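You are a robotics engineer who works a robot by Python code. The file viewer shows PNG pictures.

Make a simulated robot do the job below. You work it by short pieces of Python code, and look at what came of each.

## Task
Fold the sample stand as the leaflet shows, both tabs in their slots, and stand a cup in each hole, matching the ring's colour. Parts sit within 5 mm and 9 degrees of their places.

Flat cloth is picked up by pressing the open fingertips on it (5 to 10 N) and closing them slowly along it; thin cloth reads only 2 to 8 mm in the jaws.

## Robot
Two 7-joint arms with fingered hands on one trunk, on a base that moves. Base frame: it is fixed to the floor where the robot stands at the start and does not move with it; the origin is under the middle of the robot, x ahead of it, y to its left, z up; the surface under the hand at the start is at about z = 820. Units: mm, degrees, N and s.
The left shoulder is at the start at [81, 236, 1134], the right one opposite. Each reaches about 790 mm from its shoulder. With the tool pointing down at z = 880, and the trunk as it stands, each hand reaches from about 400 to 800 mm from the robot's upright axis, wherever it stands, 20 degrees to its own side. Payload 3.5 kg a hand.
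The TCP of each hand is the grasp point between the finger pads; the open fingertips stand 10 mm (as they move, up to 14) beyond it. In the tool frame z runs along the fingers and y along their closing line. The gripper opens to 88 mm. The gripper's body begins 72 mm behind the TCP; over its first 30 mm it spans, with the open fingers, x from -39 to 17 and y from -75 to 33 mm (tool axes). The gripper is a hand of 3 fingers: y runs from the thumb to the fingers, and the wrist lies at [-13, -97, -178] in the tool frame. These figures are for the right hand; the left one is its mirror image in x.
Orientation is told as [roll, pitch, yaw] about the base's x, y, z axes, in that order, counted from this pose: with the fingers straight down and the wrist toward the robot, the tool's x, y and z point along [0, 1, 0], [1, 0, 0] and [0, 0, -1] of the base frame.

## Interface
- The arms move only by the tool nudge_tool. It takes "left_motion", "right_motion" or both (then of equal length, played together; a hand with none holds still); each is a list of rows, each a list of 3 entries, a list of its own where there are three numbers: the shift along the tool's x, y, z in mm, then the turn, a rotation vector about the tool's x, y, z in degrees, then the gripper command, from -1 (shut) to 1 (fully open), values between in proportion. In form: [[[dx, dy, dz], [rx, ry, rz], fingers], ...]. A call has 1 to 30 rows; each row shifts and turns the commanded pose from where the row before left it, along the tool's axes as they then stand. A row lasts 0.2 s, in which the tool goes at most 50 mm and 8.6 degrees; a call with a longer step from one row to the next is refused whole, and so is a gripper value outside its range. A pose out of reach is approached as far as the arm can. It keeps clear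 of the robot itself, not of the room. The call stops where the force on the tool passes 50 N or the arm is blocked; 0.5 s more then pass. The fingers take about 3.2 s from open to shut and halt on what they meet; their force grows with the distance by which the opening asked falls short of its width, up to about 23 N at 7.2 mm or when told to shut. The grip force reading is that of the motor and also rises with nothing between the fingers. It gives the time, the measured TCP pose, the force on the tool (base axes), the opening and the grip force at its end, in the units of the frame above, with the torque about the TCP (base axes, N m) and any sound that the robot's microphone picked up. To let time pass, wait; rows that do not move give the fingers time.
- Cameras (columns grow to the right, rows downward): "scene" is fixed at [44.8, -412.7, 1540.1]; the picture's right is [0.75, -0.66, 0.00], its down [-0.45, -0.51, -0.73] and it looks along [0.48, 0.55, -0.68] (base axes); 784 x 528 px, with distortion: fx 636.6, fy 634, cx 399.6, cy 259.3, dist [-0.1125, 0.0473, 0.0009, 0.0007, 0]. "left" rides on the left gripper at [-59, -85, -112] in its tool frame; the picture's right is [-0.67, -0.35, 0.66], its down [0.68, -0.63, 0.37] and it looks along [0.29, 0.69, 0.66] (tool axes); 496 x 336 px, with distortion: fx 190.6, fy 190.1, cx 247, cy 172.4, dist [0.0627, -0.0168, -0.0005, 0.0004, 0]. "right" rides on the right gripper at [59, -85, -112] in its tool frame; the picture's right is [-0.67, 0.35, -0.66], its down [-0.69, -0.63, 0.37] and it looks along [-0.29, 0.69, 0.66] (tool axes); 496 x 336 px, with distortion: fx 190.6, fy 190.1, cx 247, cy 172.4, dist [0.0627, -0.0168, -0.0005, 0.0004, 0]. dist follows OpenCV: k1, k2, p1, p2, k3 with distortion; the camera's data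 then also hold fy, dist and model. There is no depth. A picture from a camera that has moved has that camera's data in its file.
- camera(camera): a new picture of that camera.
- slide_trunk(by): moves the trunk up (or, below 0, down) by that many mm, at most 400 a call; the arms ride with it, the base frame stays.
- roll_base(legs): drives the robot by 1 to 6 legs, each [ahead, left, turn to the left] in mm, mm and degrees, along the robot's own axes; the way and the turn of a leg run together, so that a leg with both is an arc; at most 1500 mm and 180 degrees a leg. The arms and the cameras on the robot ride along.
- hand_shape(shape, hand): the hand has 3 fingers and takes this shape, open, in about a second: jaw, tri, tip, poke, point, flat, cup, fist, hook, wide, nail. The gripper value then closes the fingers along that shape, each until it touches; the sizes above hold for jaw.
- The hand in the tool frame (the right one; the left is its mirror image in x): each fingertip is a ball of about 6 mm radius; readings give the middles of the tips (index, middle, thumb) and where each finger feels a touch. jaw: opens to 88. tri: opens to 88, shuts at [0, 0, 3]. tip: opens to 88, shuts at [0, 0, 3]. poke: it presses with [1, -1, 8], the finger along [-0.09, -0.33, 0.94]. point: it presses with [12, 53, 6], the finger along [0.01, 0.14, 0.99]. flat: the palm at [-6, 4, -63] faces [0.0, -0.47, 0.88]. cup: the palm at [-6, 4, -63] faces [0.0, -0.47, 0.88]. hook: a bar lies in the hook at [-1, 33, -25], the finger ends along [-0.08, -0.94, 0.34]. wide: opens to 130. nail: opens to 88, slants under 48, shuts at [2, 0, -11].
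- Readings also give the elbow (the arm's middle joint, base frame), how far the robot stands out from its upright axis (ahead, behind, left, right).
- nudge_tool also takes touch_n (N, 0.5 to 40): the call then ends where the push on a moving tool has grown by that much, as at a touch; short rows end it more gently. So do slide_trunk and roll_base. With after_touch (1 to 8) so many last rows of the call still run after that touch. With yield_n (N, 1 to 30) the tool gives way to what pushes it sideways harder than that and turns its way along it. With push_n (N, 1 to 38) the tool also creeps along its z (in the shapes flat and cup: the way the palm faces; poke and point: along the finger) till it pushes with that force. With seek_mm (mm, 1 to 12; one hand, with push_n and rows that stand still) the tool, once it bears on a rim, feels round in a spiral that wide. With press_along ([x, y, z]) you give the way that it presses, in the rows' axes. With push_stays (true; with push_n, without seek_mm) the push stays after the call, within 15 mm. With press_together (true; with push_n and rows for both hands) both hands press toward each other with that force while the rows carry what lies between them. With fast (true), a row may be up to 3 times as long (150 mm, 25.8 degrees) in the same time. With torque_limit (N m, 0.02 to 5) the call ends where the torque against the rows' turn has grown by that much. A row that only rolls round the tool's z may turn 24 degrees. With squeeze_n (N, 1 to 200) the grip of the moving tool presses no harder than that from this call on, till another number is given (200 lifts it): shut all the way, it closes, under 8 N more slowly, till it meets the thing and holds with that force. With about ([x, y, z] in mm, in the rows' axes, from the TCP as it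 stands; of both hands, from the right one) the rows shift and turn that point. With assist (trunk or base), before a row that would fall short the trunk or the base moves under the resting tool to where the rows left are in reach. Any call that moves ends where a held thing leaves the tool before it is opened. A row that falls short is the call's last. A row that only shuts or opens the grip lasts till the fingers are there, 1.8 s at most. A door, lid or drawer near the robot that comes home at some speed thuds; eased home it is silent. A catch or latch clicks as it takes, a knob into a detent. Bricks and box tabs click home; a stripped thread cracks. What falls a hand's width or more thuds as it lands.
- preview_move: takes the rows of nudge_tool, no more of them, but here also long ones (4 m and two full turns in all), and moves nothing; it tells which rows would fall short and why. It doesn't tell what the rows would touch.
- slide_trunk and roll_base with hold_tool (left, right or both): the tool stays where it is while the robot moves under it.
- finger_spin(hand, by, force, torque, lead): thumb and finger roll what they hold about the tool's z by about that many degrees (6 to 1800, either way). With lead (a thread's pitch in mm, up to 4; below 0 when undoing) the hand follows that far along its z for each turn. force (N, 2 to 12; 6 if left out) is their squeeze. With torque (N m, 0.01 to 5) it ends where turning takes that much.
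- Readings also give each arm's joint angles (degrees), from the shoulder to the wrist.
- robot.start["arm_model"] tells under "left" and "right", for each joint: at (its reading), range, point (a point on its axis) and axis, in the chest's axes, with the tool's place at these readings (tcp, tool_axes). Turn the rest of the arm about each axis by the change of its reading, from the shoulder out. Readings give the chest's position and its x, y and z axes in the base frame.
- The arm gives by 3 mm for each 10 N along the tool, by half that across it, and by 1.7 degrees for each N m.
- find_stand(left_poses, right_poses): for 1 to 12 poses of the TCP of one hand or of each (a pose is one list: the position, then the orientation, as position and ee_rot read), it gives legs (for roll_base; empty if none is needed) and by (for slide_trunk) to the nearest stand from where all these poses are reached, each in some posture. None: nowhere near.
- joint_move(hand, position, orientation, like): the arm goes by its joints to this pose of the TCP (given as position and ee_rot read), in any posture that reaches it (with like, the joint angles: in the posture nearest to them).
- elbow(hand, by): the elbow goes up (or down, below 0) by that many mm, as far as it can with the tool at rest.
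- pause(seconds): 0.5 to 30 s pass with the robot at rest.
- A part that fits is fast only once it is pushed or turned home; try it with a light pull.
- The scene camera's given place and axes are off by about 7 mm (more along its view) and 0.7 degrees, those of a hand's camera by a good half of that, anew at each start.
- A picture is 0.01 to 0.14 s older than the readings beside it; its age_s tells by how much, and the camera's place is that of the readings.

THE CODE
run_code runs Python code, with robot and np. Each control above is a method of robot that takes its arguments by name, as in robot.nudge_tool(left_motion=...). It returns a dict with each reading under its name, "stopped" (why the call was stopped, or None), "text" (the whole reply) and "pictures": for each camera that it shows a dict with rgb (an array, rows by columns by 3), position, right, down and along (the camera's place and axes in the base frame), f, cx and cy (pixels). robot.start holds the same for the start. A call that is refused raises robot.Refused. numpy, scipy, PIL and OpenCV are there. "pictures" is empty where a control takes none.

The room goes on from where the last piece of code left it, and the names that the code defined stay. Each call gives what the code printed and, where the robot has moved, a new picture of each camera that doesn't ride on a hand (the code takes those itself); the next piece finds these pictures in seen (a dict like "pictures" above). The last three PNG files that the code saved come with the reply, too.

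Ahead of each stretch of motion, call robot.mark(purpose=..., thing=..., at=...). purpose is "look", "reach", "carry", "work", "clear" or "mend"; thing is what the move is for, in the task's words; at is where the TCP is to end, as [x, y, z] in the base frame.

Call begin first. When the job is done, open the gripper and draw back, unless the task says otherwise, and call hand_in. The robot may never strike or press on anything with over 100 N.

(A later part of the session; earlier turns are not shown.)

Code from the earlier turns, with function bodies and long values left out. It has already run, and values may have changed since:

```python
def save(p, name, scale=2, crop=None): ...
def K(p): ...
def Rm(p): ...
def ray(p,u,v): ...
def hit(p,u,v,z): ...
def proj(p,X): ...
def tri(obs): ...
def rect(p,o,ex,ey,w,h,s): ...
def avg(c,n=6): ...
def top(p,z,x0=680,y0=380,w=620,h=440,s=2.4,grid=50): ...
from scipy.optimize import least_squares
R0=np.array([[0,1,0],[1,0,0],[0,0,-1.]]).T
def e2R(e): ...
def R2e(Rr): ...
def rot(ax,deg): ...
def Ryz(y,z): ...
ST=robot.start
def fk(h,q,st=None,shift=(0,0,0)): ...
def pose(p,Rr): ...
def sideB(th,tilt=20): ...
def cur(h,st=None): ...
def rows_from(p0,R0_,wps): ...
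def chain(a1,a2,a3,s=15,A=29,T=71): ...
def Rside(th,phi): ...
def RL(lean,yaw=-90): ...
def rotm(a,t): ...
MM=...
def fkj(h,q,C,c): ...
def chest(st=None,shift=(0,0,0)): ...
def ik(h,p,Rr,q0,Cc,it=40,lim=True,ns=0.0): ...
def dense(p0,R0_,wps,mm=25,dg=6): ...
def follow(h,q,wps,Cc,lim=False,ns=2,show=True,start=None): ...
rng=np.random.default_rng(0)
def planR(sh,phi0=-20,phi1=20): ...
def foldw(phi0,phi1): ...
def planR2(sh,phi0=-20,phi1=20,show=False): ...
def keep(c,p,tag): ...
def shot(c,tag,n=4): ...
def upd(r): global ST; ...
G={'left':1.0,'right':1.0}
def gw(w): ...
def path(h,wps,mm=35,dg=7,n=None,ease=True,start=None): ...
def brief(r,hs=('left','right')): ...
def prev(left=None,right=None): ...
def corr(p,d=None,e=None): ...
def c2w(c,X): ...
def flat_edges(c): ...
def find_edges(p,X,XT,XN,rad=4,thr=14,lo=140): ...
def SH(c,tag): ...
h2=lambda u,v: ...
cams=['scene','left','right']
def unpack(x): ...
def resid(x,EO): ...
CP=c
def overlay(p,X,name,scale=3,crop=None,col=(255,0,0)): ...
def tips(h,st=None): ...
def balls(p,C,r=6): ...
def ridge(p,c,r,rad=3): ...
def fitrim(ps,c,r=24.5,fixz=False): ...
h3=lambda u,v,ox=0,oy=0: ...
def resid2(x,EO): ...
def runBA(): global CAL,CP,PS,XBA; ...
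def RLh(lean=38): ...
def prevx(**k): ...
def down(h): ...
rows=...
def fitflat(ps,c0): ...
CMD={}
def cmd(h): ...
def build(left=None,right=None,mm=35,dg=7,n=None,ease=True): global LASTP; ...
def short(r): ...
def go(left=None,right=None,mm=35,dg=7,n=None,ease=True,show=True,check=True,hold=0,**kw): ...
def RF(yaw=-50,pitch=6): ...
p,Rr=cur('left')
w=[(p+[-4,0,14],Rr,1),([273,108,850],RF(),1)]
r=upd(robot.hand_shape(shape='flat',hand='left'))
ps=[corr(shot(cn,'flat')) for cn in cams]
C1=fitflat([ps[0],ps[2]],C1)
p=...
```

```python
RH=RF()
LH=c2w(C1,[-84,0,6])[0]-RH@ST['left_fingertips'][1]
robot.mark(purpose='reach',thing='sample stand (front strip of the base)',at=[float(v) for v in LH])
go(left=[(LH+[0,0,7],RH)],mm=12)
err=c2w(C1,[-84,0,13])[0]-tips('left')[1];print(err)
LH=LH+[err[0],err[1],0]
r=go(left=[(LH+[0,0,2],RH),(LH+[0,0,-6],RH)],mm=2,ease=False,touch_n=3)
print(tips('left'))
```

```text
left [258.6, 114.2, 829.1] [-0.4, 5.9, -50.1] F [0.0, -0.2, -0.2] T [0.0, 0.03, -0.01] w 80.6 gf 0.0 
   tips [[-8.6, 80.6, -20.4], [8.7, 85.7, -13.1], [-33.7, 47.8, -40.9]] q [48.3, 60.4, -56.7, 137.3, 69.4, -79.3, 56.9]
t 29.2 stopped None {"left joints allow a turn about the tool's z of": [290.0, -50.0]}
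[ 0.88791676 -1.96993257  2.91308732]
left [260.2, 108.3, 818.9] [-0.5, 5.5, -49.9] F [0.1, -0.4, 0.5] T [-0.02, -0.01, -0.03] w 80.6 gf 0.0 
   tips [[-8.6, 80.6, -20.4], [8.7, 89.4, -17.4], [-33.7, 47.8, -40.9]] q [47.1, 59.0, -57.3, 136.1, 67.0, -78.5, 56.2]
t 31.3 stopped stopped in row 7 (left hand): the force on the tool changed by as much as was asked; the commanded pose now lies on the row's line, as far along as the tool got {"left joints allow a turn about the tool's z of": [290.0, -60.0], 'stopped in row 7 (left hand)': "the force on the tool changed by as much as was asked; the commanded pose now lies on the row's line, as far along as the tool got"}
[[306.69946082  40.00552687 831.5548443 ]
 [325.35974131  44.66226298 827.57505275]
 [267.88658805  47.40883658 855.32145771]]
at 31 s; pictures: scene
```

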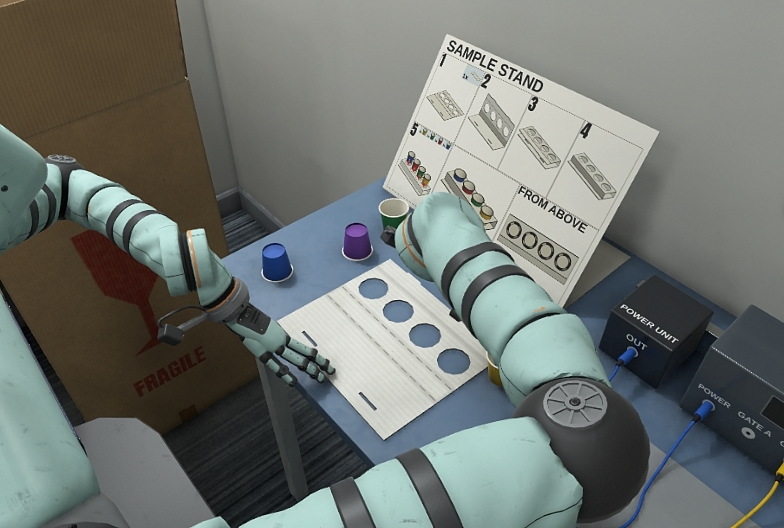

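```python
ps=[corr(shot(cn,'flat2',1)) for cn in cams]
C1=fitflat([ps[0],ps[2]],C1)
def w2c(c,X): return (np.atleast_2d(X)-[c['x0'],c['y0'],c['zt']])@rot([0,0,1],c['psi'])
print(w2c(C1,tips('left')))
p,Rr=cur('left');tl=np.array(ST['left_fingertips'][1]);t0=p+Rr@tl
D=np.array([404-C1['x0'],59-C1['y0'],0])
wp=[]
for s,k in [(0,.3),(0,.6),(0,1),(.08,1),(.25,1),(.42,1),(.6,1),(.77,1),(.92,1),(1,1),(1,1),(1,1)]:
    Rk=rot(Rr@[0,.88,.47],-8*k)@Rr;wp.append((t0+D*s-Rk@tl,Rk,1))
print((wp[-1][1]@(np.array(ST['left_fingertips'][0])-tl)),D)
assert (wp[-1][1]@(np.array(ST['left_fingertips'][0])-tl))[2]>5
robot.mark(purpose='work',thing='sample stand (slide the card clear of the yellow cup and hold it)',at=[float(v) for v in wp[-1][0]])
r=upd(robot.nudge_tool(left_motion=rows_from(p,Rr,wp),push_n=5,press_along=down('left')));brief(r,['left']);CMD['left']=None
ps=[corr(shot(cn,'slid2',2)) for cn in cams]
C1=fitflat([ps[0]],{**C1,'y0':55,'x0':405});C1=fitflat([ps[0],ps[2]],C1);print(w2c(C1,tips('left')))
for cn,p in zip(cams,ps): overlay(p,np.vstack([flat_edges(C1)[0],balls(p,tips('left'))]),cn+'.png',3 if cn=='scene' else 2,(160,220,560,460) if cn=='scene' else None)
```

```text
card [407.45  46.37  -1.75]
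[[-100.50780786   -9.44743324    8.38120325]
 [ -81.99866907   -4.22220213    4.40141171]
 [-139.52893586   -3.23457099   32.14781666]]
[-17.81327779  -5.69624936   5.99748928] [-3.44918021 12.62521277  0.        ]
left [250.8, 116.1, 817.6] [-7.1, 4.7, -46.3] F [1.2, -2.0, 6.1] T [-0.41, -0.46, -0.1] w 80.6 gf 0.1 
   tips [[-8.6, 80.6, -20.4], [9.0, 90.7, -18.8], [-33.7, 47.8, -40.9]] q [43.3, 62.1, -54.7, 136.0, 68.5, -71.9, 56.0]
t 34.2 stopped None {'left_mean force': [0.69, -1.79, 6.37], 'left_touch': [None, [8.3, 90.1, -14.4], None], 'right_mean force': [0.2, -0.22, -0.07], "left joints allow a turn about the tool's z of": [280.0, -60.0]}
card [404.39  55.38  -1.77]
card [404.27  55.17  -1.78]
[[-100.98085822   -5.6981909     9.05701373]
 [ -81.91658581   -0.22781176    4.4789716 ]
 [-138.60669707   -0.07786539   35.11096146]]
at 34 s; pictures: scene, scene.png, left.png, right.png
```

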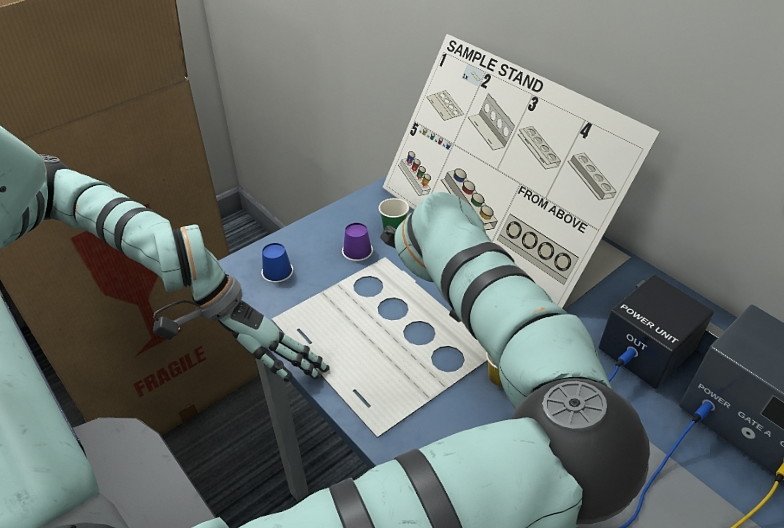

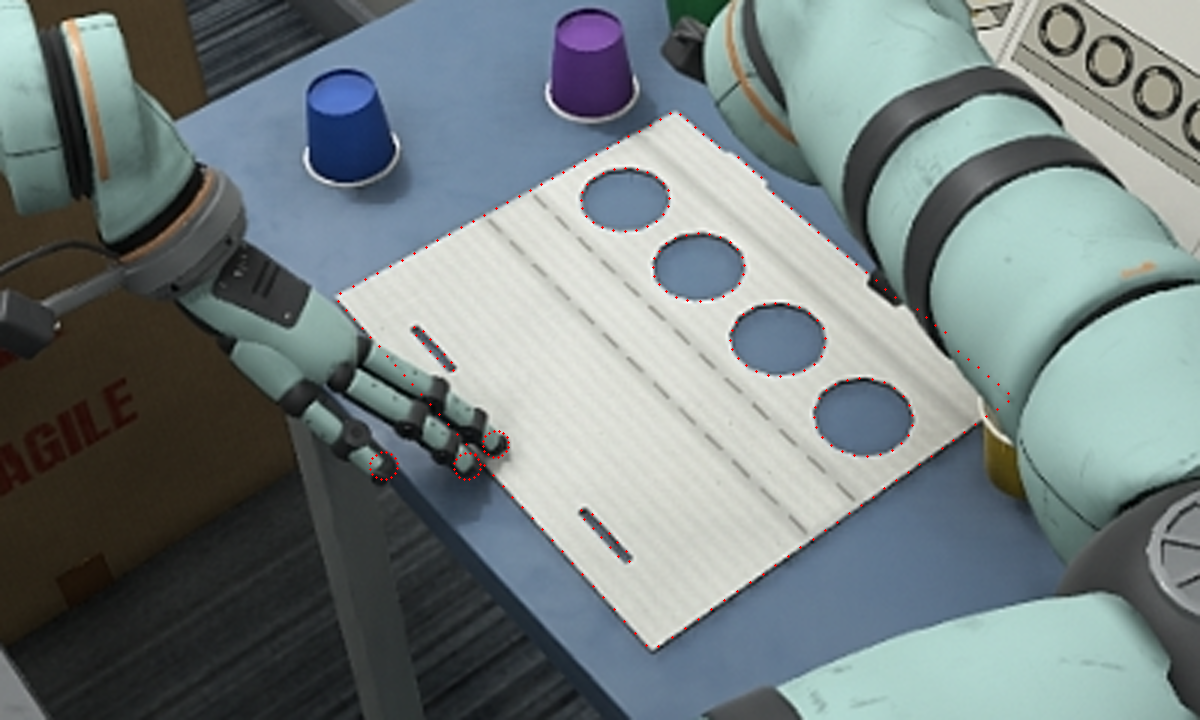

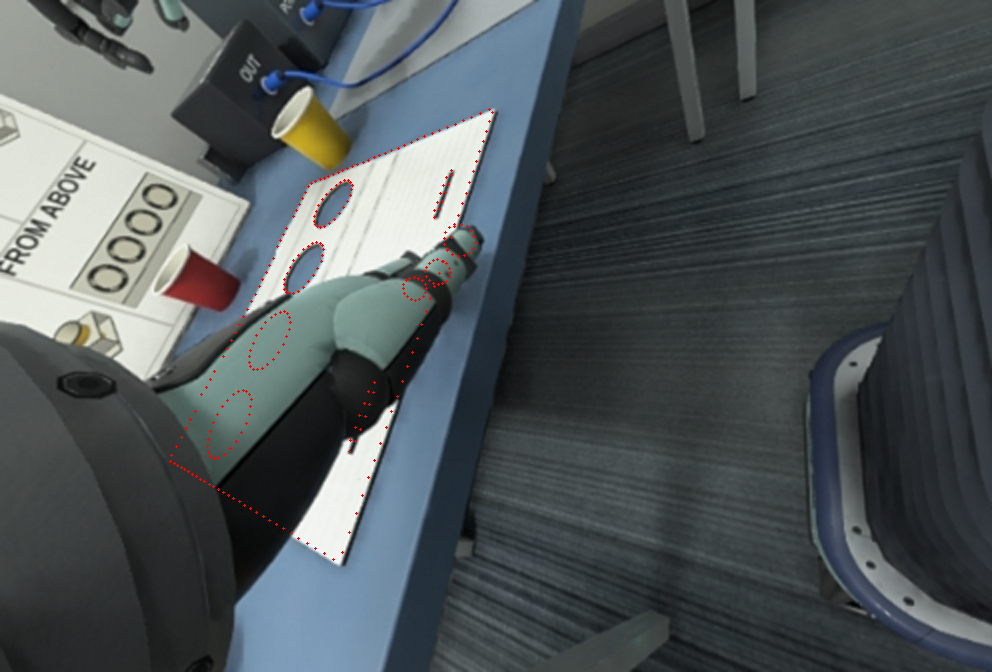

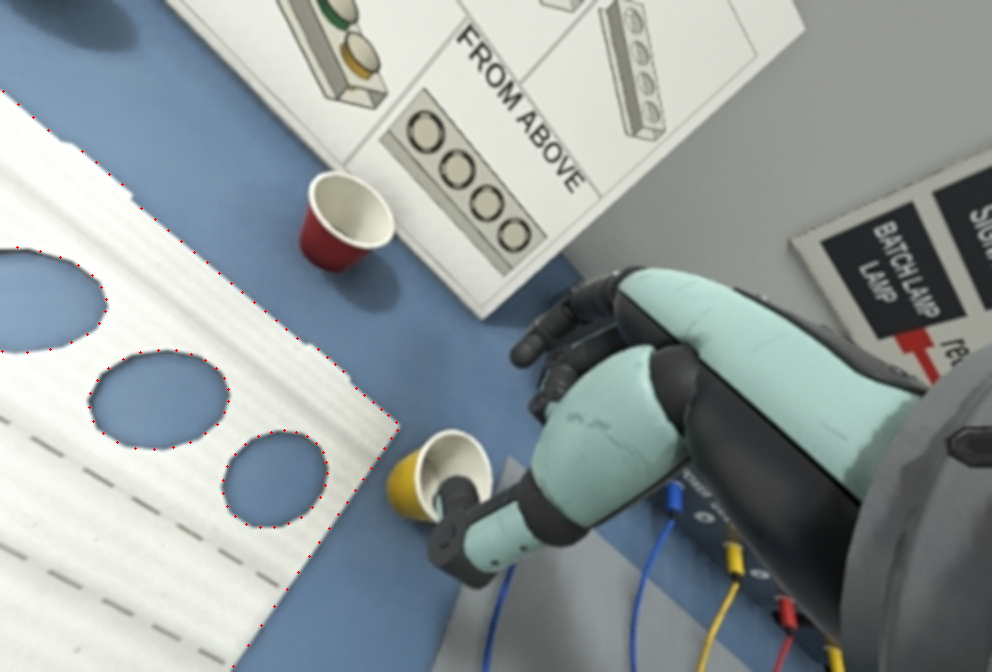

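```python
Z=lambda g,n:[[[0,0,0],[0,0,0],float(g)]]*n
robot.mark(purpose='work',thing='sample stand (hold the base down)',at=ST['left_position'])
r=upd(robot.nudge_tool(left_motion=Z(1,4),push_n=10,press_along=down('left')));brief(r,['left'])
RP=rot([0,0,1],C1['psi'])@R0
PN=c2w(C1,[106.8,-95,-3])[0]
robot.mark(purpose='reach',thing='sample stand (far edge of the card)',at=[float(v) for v in PN])
go(right=[(PN+[-2,0,60],RP,gw(47)),(PN+[0,0,8],RP,gw(47))],mm=20)
print(w2c(C1,tips('right')),ST['left_force'])
ps=[corr(shot(cn,'nail0',2)) for cn in cams]
C1=fitflat([ps[0]],C1);fitflat([ps[2]],C1)
for cn,p in zip(cams[1:],ps[1:]): overlay(p,np.vstack([flat_edges(C1)[0],balls(p,tips('right'))]),cn+'.png',5 if cn=='left' else 3,(60,20,300,200) if cn=='left' else None)
```

```text
left [250.8, 115.8, 818.0] [-7.1, 4.2, -46.0] F [1.3, -1.2, 8.6] T [-0.44, -0.56, -0.06] w 80.6 gf 0.0 
   tips [[-8.6, 80.6, -20.4], [8.9, 88.9, -16.1], [-33.7, 47.8, -40.9]] q [42.9, 62.2, -54.5, 136.2, 67.9, -71.6, 56.3]
t 35.5 stopped None {'left_mean force': [0.43, -1.65, 10.01], 'left_touch': [None, [8.9, 89.7, -13.1], None], 'right_mean force': [0.32, 0.05, -0.04], "left joints allow a turn about the tool's z of": [280.0, -60.0]}
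right [509.5, -43.2, 825.7] [0.0, 0.2, -1.6] F [-0.7, -0.5, -0.3] T [0.0, 0.02, -0.03] w 46.7 gf 0.1 
   tips [[-0.4, 29.7, -11.3], [-7.1, -3.2, -39.2], [-0.1, -30.2, -10.7]] q [89.7, 33.7, -89.9, 82.0, -151.6, 72.7, -115.0]
t 38.2 stopped None {'left_touch': [None, [8.8, 90.6, -13.3], None], "right joints allow a turn about the tool's z of": [80.0, -40.0]}
[[ 137.98067048  -95.35279649   13.72261776]
 [ 105.19961199 -102.15649634   41.73729022]
 [  78.07829184  -95.24222942   13.33171144]] [0.2, -1.6, 9.2]
card [404.16  56.39  -1.78]
card [405.13  57.62  -1.89]
at 38 s; pictures: scene, left.png, right.png
```

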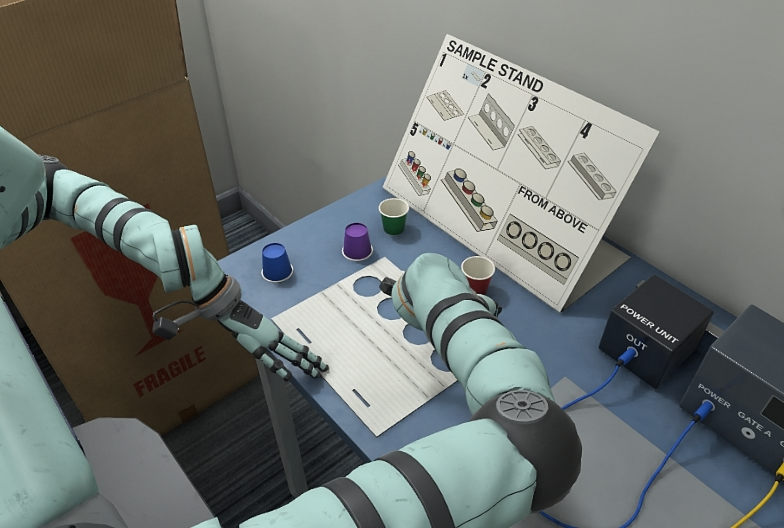

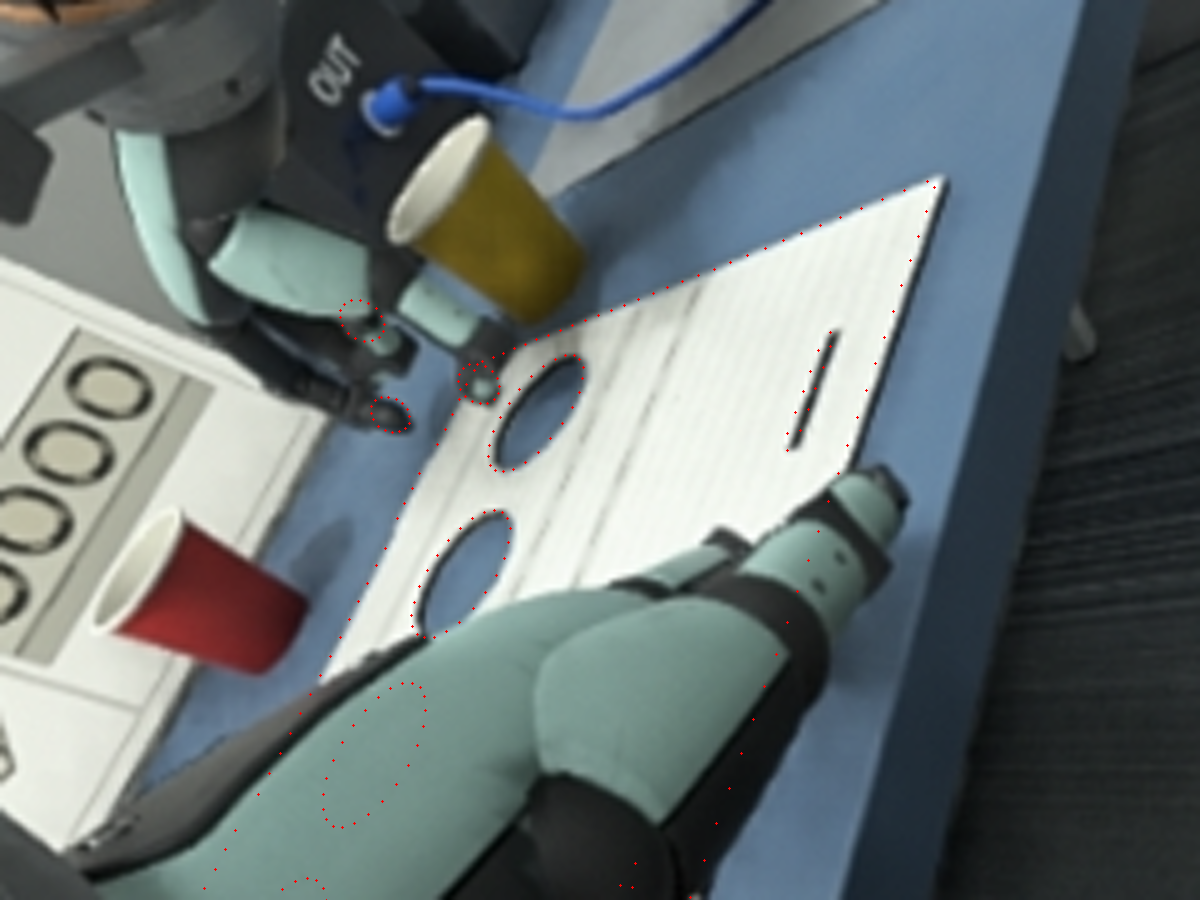

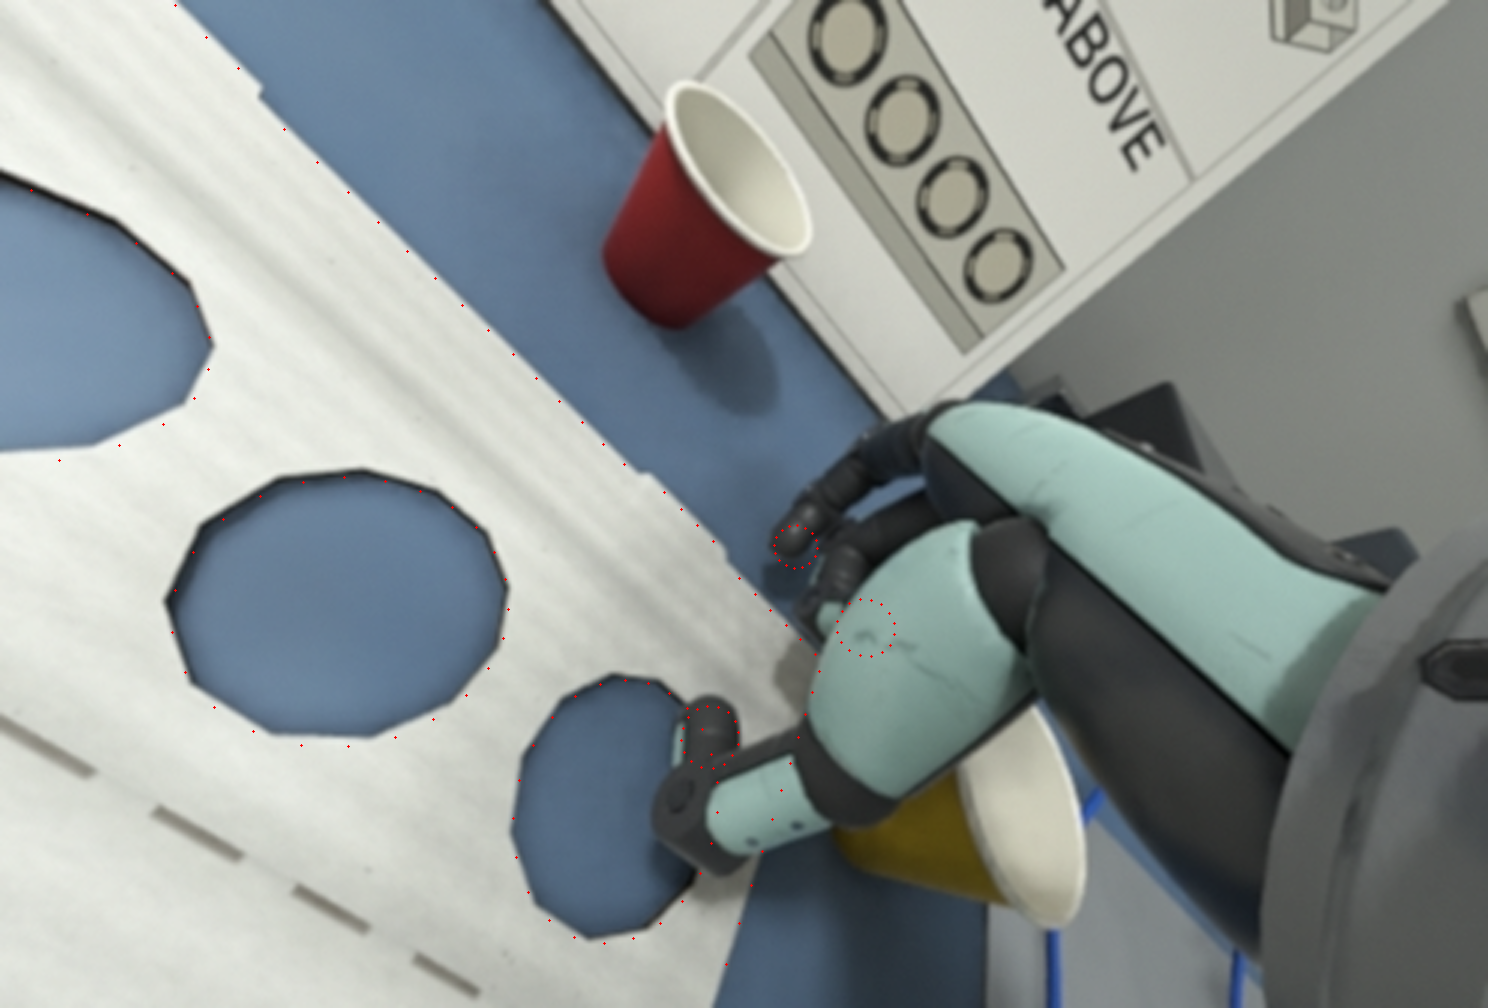

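```python
pc=cmd('right')[0]
r=go(right=[(pc+[0,1,-5],RP),(pc+[0,1,-13],RP)],mm=2,ease=False,touch_n=2.5)
print(w2c(C1,tips('right')))
robot.mark(purpose='reach',thing='sample stand (pinch the far edge)',at=ST['right_position'])
r=upd(robot.nudge_tool(right_motion=Z(G['right'],1)+Z(-1,3),squeeze_n=5,push_n=3));G['right']=-1;brief(r);CMD['right']=None
print(w2c(C1,tips('right')))
ps=[corr(shot(cn,'nail1',2)) for cn in cams]
fitflat([ps[0]],C1);fitflat([ps[2]],C1)
save(ps[1],'left.png',6,(80,40,280,180));save(ps[2],'right.png',6,(150,130,360,330))
```

```text
right [508.6, -42.7, 816.3] [0.0, 0.2, -1.5] F [0.0, -0.2, 1.4] T [0.0, -0.04, 0.03] w 46.7 gf 0.2 
   tips [[-0.4, 29.7, -11.3], [-7.1, -3.2, -39.2], [-0.1, -30.2, -10.7]] q [90.2, 32.9, -92.5, 81.0, -150.9, 70.4, -112.5]
t 40.4 stopped stopped in row 7 (right hand): the force on the tool changed by as much as was asked; the commanded pose now lies on the row's line, as far along as the tool got {'left_touch': [None, [10.3, 86.1, -8.8], None], 'right_touch': [[3.3, 26.8, -4.8], None, [-3.0, -26.5, -3.7]], "right joints allow a turn about the tool's z of": [70.0, -40.0], 'stopped in row 7 (right hand)': "the force on the tool changed by as much as was asked; the commanded pose now lies on the row's line, as far along as the tool got"}
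[[ 137.20223807  -96.06251837    4.32261776]
 [ 104.43251275 -102.92059606   32.33729022]
 [  77.29975843  -96.05133574    3.93171144]]
left [251.5, 116.0, 819.6] [-7.1, 3.8, -46.1] F [-0.8, 1.2, 4.4] T [-0.27, -0.34, -0.02] w 80.6 gf 0.0 
   tips [[-8.6, 80.6, -20.4], [8.6, 88.5, -14.6], [-33.9, 47.8, -38.8]] q [42.6, 62.3, -54.2, 136.3, 67.5, -71.2, 56.1]
right [508.0, -42.2, 816.9] [0.0, 0.1, -1.6] F [-0.6, -0.2, 2.3] T [0.03, -0.03, -0.05] w 33.4 gf 4.9 
   tips [[1.1, 22.3, -10.4], [-6.3, -2.2, -46.7], [1.5, -24.7, -11.2]] q [90.1, 32.9, -92.6, 81.1, -151.0, 70.4, -112.3]
t 42.3 stopped None {'left_mean force': [-0.13, -0.08, 4.31], 'left_touch': [None, [9.0, 88.0, -11.1], None], 'right_mean force': [0.11, -0.26, 2.58], 'right_touch': [[0.1, 19.3, -6.3], None, [-1.3, -21.1, -5.4]], "right joints allow a turn about the tool's z of": [70.0, -40.0]}
[[ 129.16080991  -94.15609928    4.08742229]
 [ 104.74708174 -101.63123484   40.43012755]
 [  82.16126967  -93.90067552    4.96945151]]
card [402.67  58.1   -1.8 ]
card [403.9   58.86  -2.13]
at 42 s; pictures: scene, left.png, right.png
```

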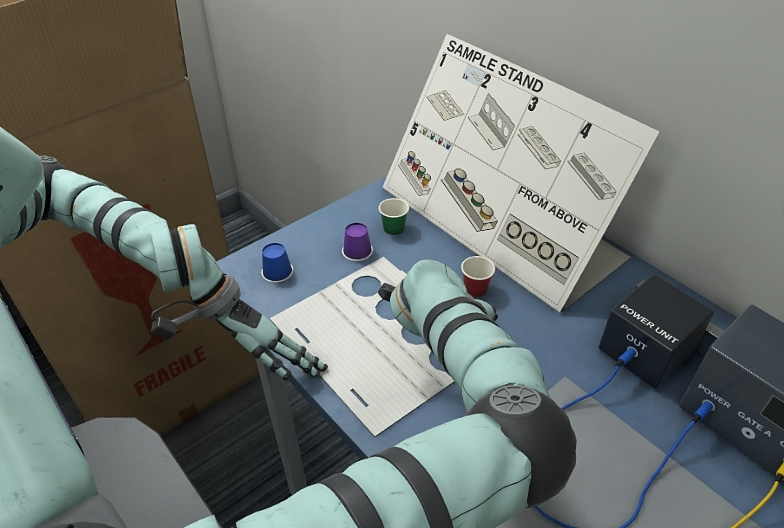

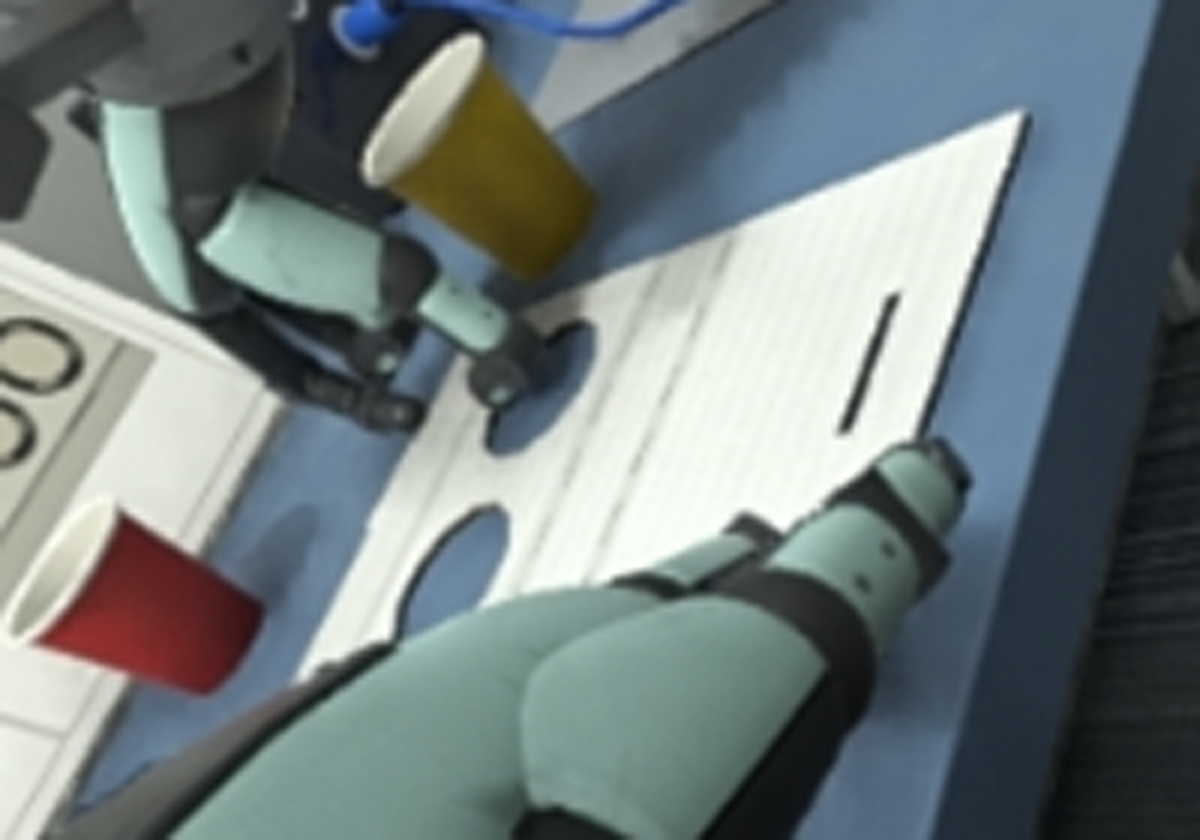

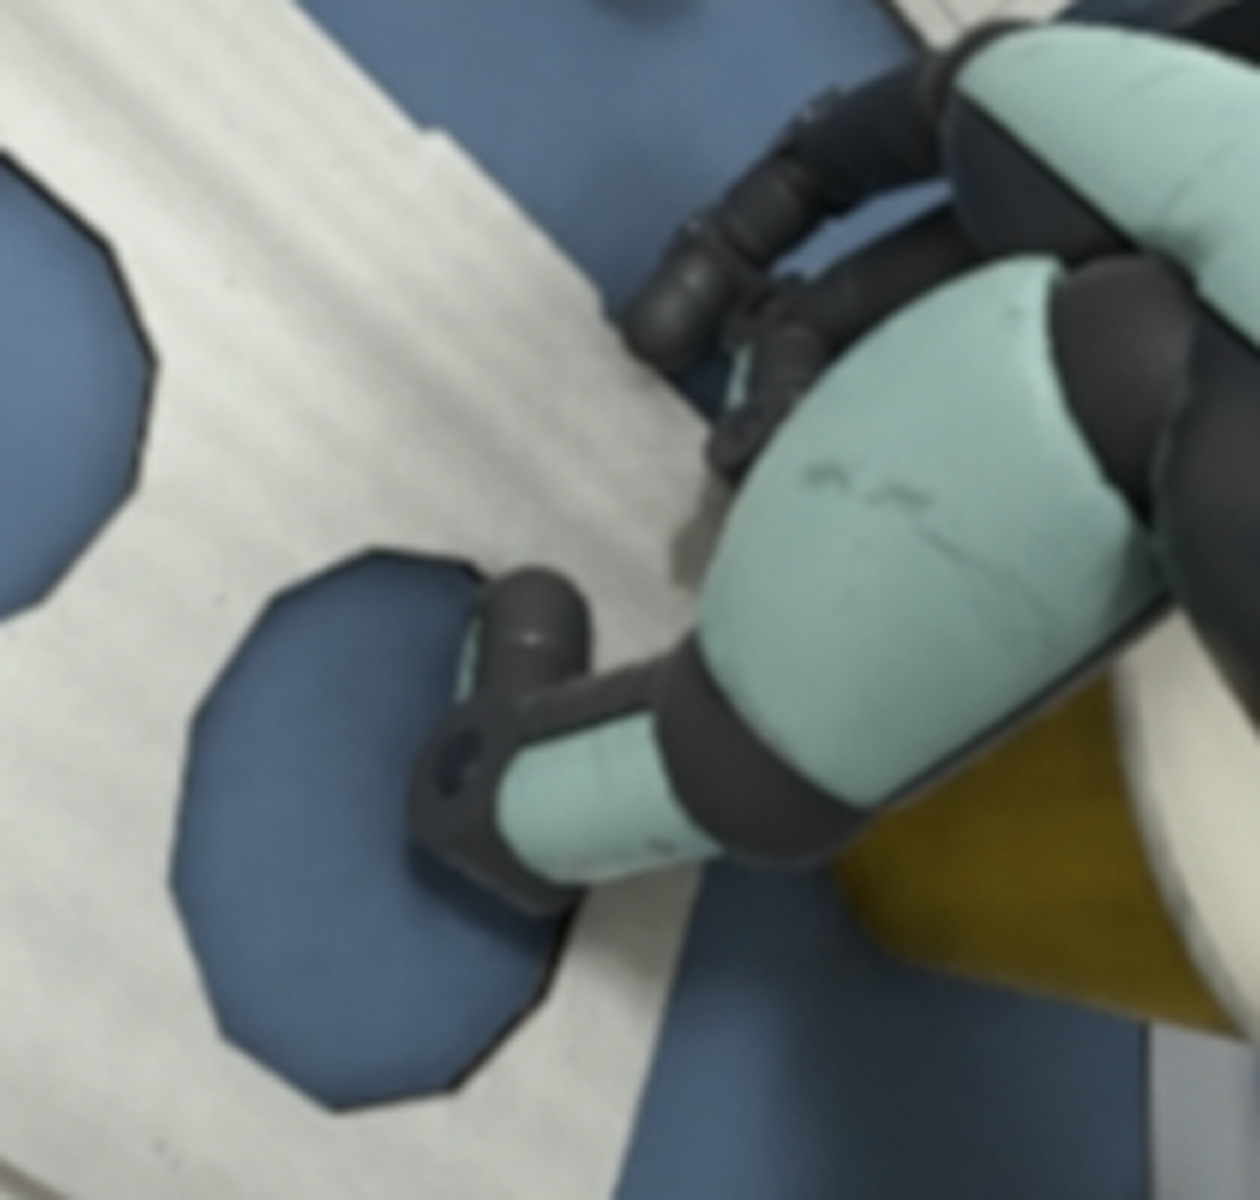

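```python
C1={**C1,'x0':403.4,'y0':58.5,'psi':-1.85}
def about(c,deg,p,Rr,uw=(-0.9,-1.5)):
    o=c2w(c,[uw[0],0,uw[1]])[0];Q=rot(rot([0,0,1],c['psi'])@[0,-1,0],deg);return o+Q@(p-o),Q@Rr
PG,RG=cur('right')
robot.mark(purpose='work',thing='sample stand (first fold)',at=[float(v) for v in about(C1,60,PG,RG)[0]])
r=go(right=[about(C1,a,PG,RG) for a in range(4,25,4)],mm=8,dg=4,hold=2);brief(r,['left'])
ps=[corr(shot(cn,'lift1',2)) for cn in cams]
save(ps[0],'scene.png',3,(200,220,600,460));save(ps[1],'left.png',3,(0,0,330,336));save(ps[2],'right.png',2)
```

```text
right [499.6, -42.4, 859.1] [0.0, -24.1, -1.7] F [-0.4, 0.3, -0.2] T [0.0, -0.01, -0.02] w 23.1 gf 0.2 
   tips [[2.3, 15.2, -11.3], [-6.5, -3.2, -44.2], [1.0, -19.3, -12.5]] q [123.6, 16.0, -141.5, 97.5, -164.6, 64.5, -44.9]
t 44.2 stopped stopped in row 9 (right hand): the held thing left the tool; the commanded pose is now the measured one {'left_mean force': [-0.19, 0.25, 0.58], 'left_touch': [None, [9.5, 89.8, -12.8], None], 'right_mean force': [0.22, -0.34, -0.03], "right joints allow a turn about the tool's z of": [300.0, 0.0], 'stopped in row 9 (right hand)': 'the held thing left the tool; the commanded pose is now the measured one'}
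left [251.7, 116.1, 817.8] [-7.1, 4.4, -46.0] F [-0.3, 0.0, 1.0] T [-0.06, -0.05, 0.05] w 80.6 gf 0.2 
   tips [[-8.6, 80.6, -20.4], [10.3, 90.3, -17.6], [-33.9, 47.8, -38.8]] q [42.8, 62.0, -54.6, 136.0, 67.9, -71.6, 56.2]
t 44.2 stopped stopped in row 9 (right hand): the held thing left the tool; the commanded pose is now the measured one {'left_mean force': [-0.19, 0.25, 0.58], 'left_touch': [None, [9.5, 89.8, -12.8], None], 'right_mean force': [0.22, -0.34, -0.03], "right joints allow a turn about the tool's z of": [300.0, 0.0], 'stopped in row 9 (right hand)': 'the held thing left the tool; the commanded pose is now the measured one'}
at 45 s; pictures: scene, scene.png, left.png, right.png
```

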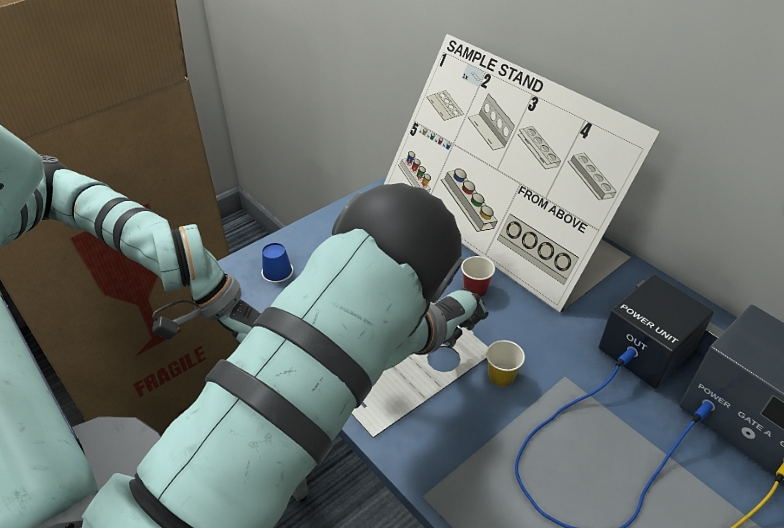

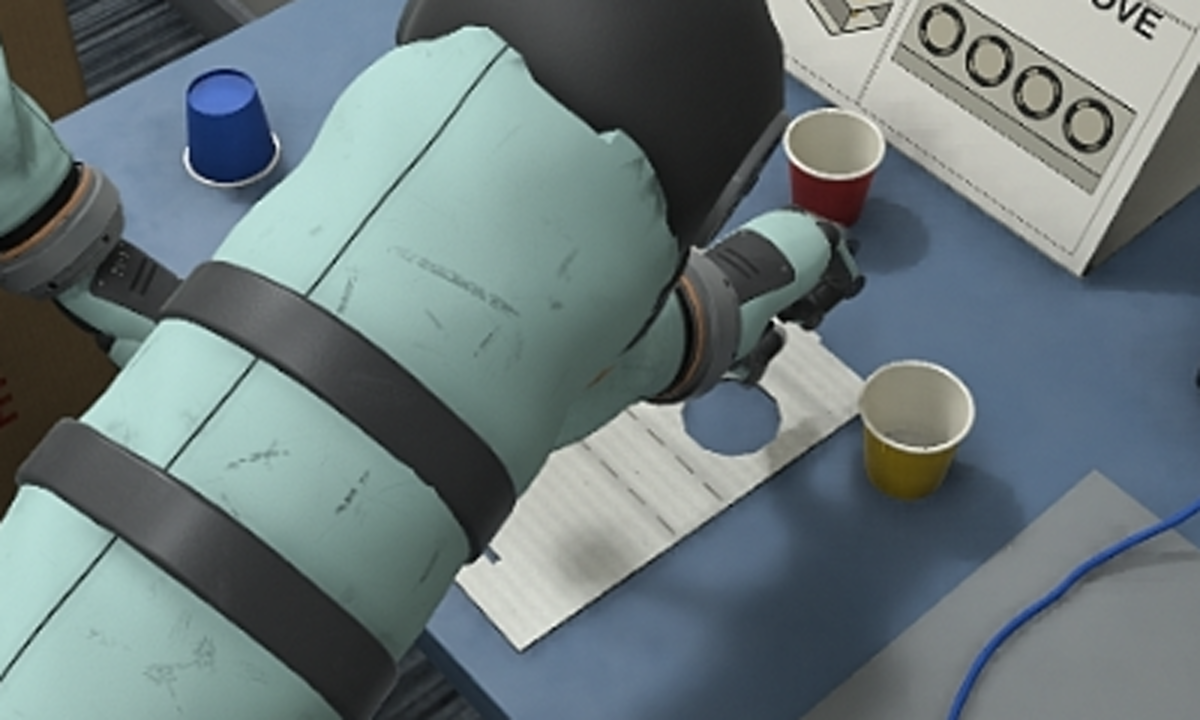

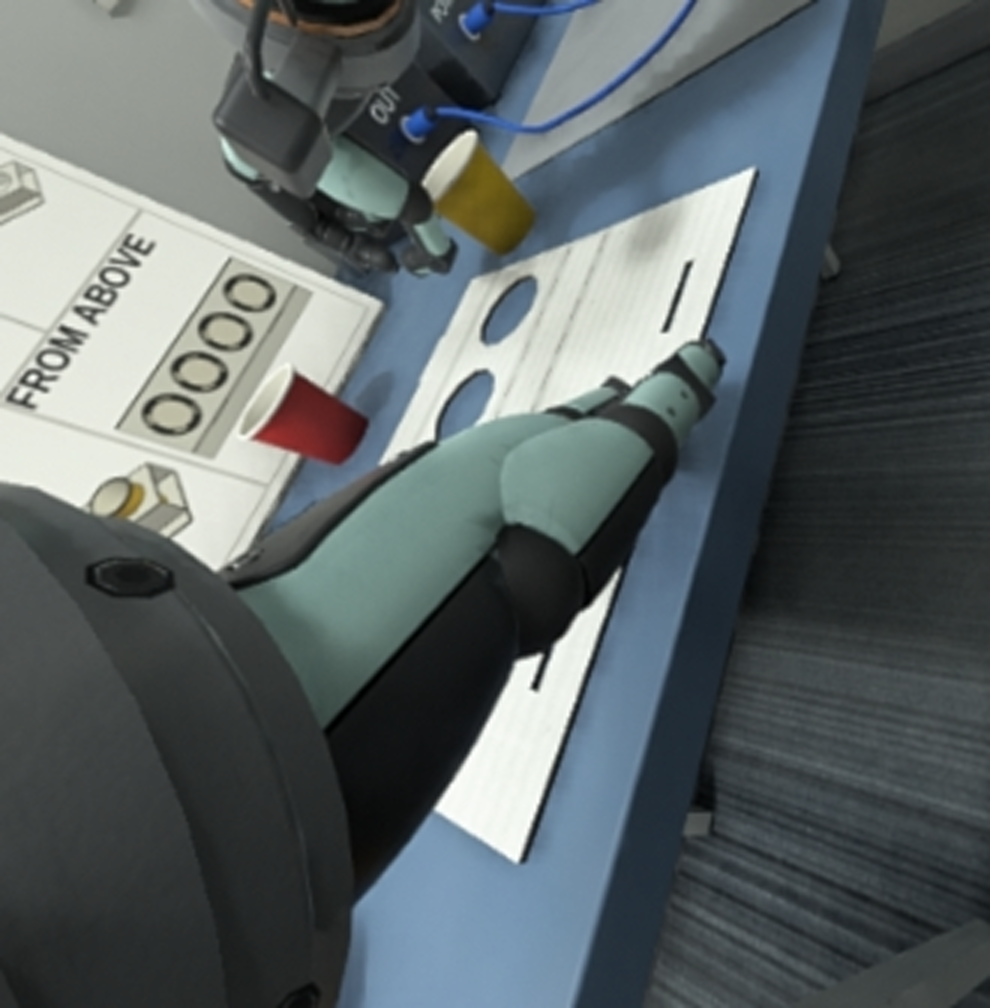

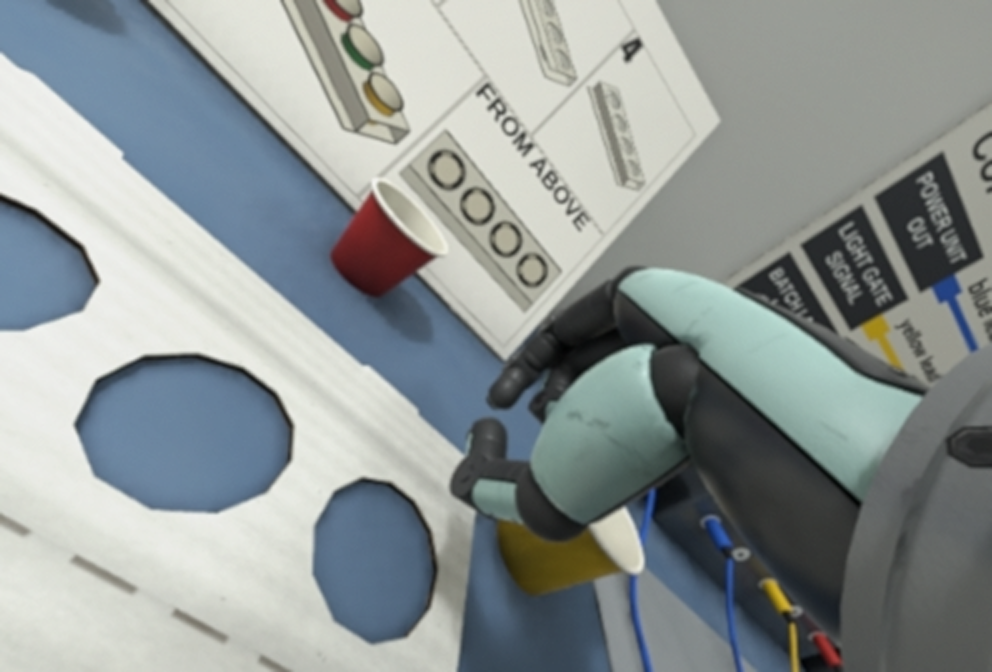

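```python
UC=[-0.9,28.0,99.1];TH=3.0
def foldX(c,X,a=None):
    # X in flat card coords (u,v,w; w=0 top/inner face) -> world
    a=c.get('a',(0,0,0)) if a is None else a
    X=np.atleast_2d(np.array(X,float));Y=X.copy()
    for k in (2,1,0):
        m=X[:,0]>UC[k];o=np.array([UC[k],0,-TH/2]);Y[m]=(Y[m]-o)@rotm([0,-1,0],np.radians(a[k])).T+o
    return c2w(c,Y)
I0={**CP,'x0':0,'y0':0,'psi':0,'zt':0}
def local_edges():
    X,XT,XN=flat_edges(I0);X=X.copy();XT=XT.copy();XN=XN.copy()
    for k in range(4):
        o=np.array([CP['uh'],(k-1.5)*CP['pitch'],0]);m=np.linalg.norm(X-o,axis=1)<25
        for A in(X,XT,XN): A[m]=(A[m]-o)@rot([0,0,1],15).T+o
    return X,X+(XT-X)*.05,X+(XN-X)*.05
LE=local_edges()
def card_edges(c,p,w=None):
    X,XT,XN=LE
    if w is None:
        A=foldX(c,X);n=foldX(c,X+[0,0,1])-A
        w=np.where(((p['position']-A)*n).sum(1)>0,0,-TH)[:,None]*np.array([0,0,1.])
    return foldX(c,X+w),foldX(c,XT+w),foldX(c,XN+w),w
def fitcard(ps,c0,rads=(5,3,2),sig=(3,3,1,20,20,20),lo=140,thr=14):
    x0=np.r_[c0['x0'],c0['y0'],c0['psi'],c0.get('a',(0,0,0))].astype(float);x=x0.copy()
    mk=lambda x:{**c0,'x0':x[0],'y0':x[1],'psi':x[2],'a':tuple(x[3:])}
    for rad in rads:
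        E=[card_edges(mk(x),p) for p in ps];EO=[find_edges(p,*e[:3],rad=rad,lo=lo,thr=thr) for p,e in zip(ps,E)]
        f=lambda x:np.concatenate([((proj(p,foldX(mk(x),(LE[0]+ee[3])[e[:,0].astype(int)]))-e[:,1:3])*e[:,3:]).sum(1) for p,e,ee in zip(ps,EO,E) if len(e)]+[(x-x0)/sig])
        s=least_squares(f,x,loss='soft_l1',f_scale=.5);x=s.x
    print('card',x.round(2),[len(e) for e in EO],np.median(np.abs(s.fun)).round(2));return mk(x)
for k in ([0],[1],[2],[0,1,2]): C2=fitcard([ps[i] for i in k],C1)
Cc=chest();rg=MM['right']['rng']
print(ST['right_elbow'])
out=[]
for k in range(50):
    q,e,pts=ik('right',PG,RG,rng.uniform(rg[:,0],rg[:,1]),Cc,it=80)
    if e<1:
        q2,worst,we=follow('right',q,[about(C1,a,PG,RG) for a in (20,40,60)],Cc,show=False,ns=0);out.append((q.round(),pts[3].round(),q2.round(),round(worst)))
for o in sorted(out,key=lambda o:(o[0][5]>0,o[1][2])): print(*o)
```

```text
card [400.04  59.    -1.65   0.09   0.05  -0.21] [58] 0.09
card [397.06  59.09  -1.52  -0.9    0.77   2.13] [144] 0.14
card [399.42  60.12  -1.75   1.82  -2.26   2.68] [85] 0.09
card [399.24  59.49  -1.39   0.05   0.13   2.05] [59, 144, 85] 0.55
[263.9, -163.0, 1238.7]
[ 49. -23.  14.  79.  -4. -89.  34.] [139. -96. 914.] [ 12. -16. -20. 105. -64. -30.  58.] 0
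[ 49. -23.  14.  79.  -4. -89.  34.] [139. -96. 914.] [ 12. -16. -20. 105. -64. -30.  58.] 0
[ 49. -23.  14.  79.  -4. -89.  34.] [139. -96. 914.] [ 12. -16. -20. 105. -64. -30.  58.] 0
[ 49. -23.  14.  79.  -4. -89.  34.] [139. -96. 914.] [ 12. -16. -20. 105. -64. -30.  58.] 0
[ 49. -23.  14.  79.  -4. -89.  34.] [139. -96. 914.] [ 12. -16. -20. 105. -64. -30.  58.] 0
[ 57.  16. -38.  79.  44. -97.  80.] [ 217. -257.  943.] [ 44.  26. -60. 107. -26. -90. 110.] 37
[ 59.  18. -41.  79.  46. -97.  82.] [ 221. -263.  950.] [ 46.  27. -62. 107. -24. -92. 112.] 37
[ 71.  28. -63.  80.  58. -87.  94.] [ 253. -292. 1012.] [  59.   32.  -76.  107.   -8. -108.  129.] 37
[ 93.  32. -97.  80.  69. -67. 107.] [ 281. -279. 1114.] [  81.   33. -101.  107.   20. -128.  160.] 12
[  95.   32. -100.   80.   70.  -65.  108.] [ 282. -275. 1123.] [  83.   32. -103.  107.   23. -130.  164.] 8
[ 100.   31. -107.   80.   72.  -60.  110.] [ 284. -263. 1144.] [  89.   31. -109.  107.   31. -133.  172.] 0
[ 48.  -9.  -5.  79. 135.  97. 172.] [ 160. -154.  900.] [ 14. -12. -22. 105. 101.  34. 224.] -52
[ 48. -11.  -3.  78. 134.  96. 171.] [ 157. -148.  901.] [ 13. -15. -21. 105. 101.  31. 223.] -51
[ 48. -19.   8.  79. 127.  92. 165.] [ 144. -113.  907.] [  8. -30. -11. 105. 112.  13. 209.] -37
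[ 49. -23.  14.  79. 124.  89. 162.] [139. -96. 914.] [  7. -34.  -9. 105. 124.   9. 196.] -24
[  52.    7.  -25.   79.  152.  100. -172.] [ 193. -221.  915.] [  27.   10.  -40.  106.   99.   64. -128.] 2
[  57.   16.  -38.   79.  164.   97. -159.] [ 216. -256.  942.] [  38.   21.  -52.  106.  100.   82. -125.] 4
[  57.   16.  -38.   79.  164.   97. -159.] [ 216. -256.  942.] [  38.   21.  -52.  106.  100.   82. -125.] 4
[  78.   31.  -74.   80. -164.   81. -127.] [ 266. -294. 1048.] [  81.   33. -100.  107. -251.  128. -111.] -87
[  78.   31.  -74.   80. -164.   81. -127.] [ 266. -294. 1048.] [  81.   33. -100.  107. -251.  128. -111.] -87
[  78.   31.  -74.   80. -164.   81. -127.] [ 266. -294. 1048.] [  81.   33. -100.  107. -251.  128. -111.] -87
[  78.   31.  -74.   80. -164.   81. -127.] [ 266. -294. 1048.] [  81.   33. -100.  107. -251.  128. -111.] -87
[  78.   31.  -74.   80. -164.   81. -127.] [ 266. -294. 1048.] [  81.   33. -100.  107. -251.  128. -111.] -87
[  78.   31.  -74.   80. -164.   81. -127.] [ 266. -294. 1048.] [  81.   33. -100.  107. -251.  128. -111.] -87
[  93.   32.  -98.   80. -147.   66. -109.] [ 282. -277. 1118.] [ 109.   18. -132.  106. -226.  138.  -83.] -62
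[ 117.   19. -137.   79. -120.   36.  -79.] [ 275. -188. 1208.] [ 128.   -9. -155.  105. -180.  116.  -36.] -16
at 45 s; pictures: none, as the robot has not moved
```

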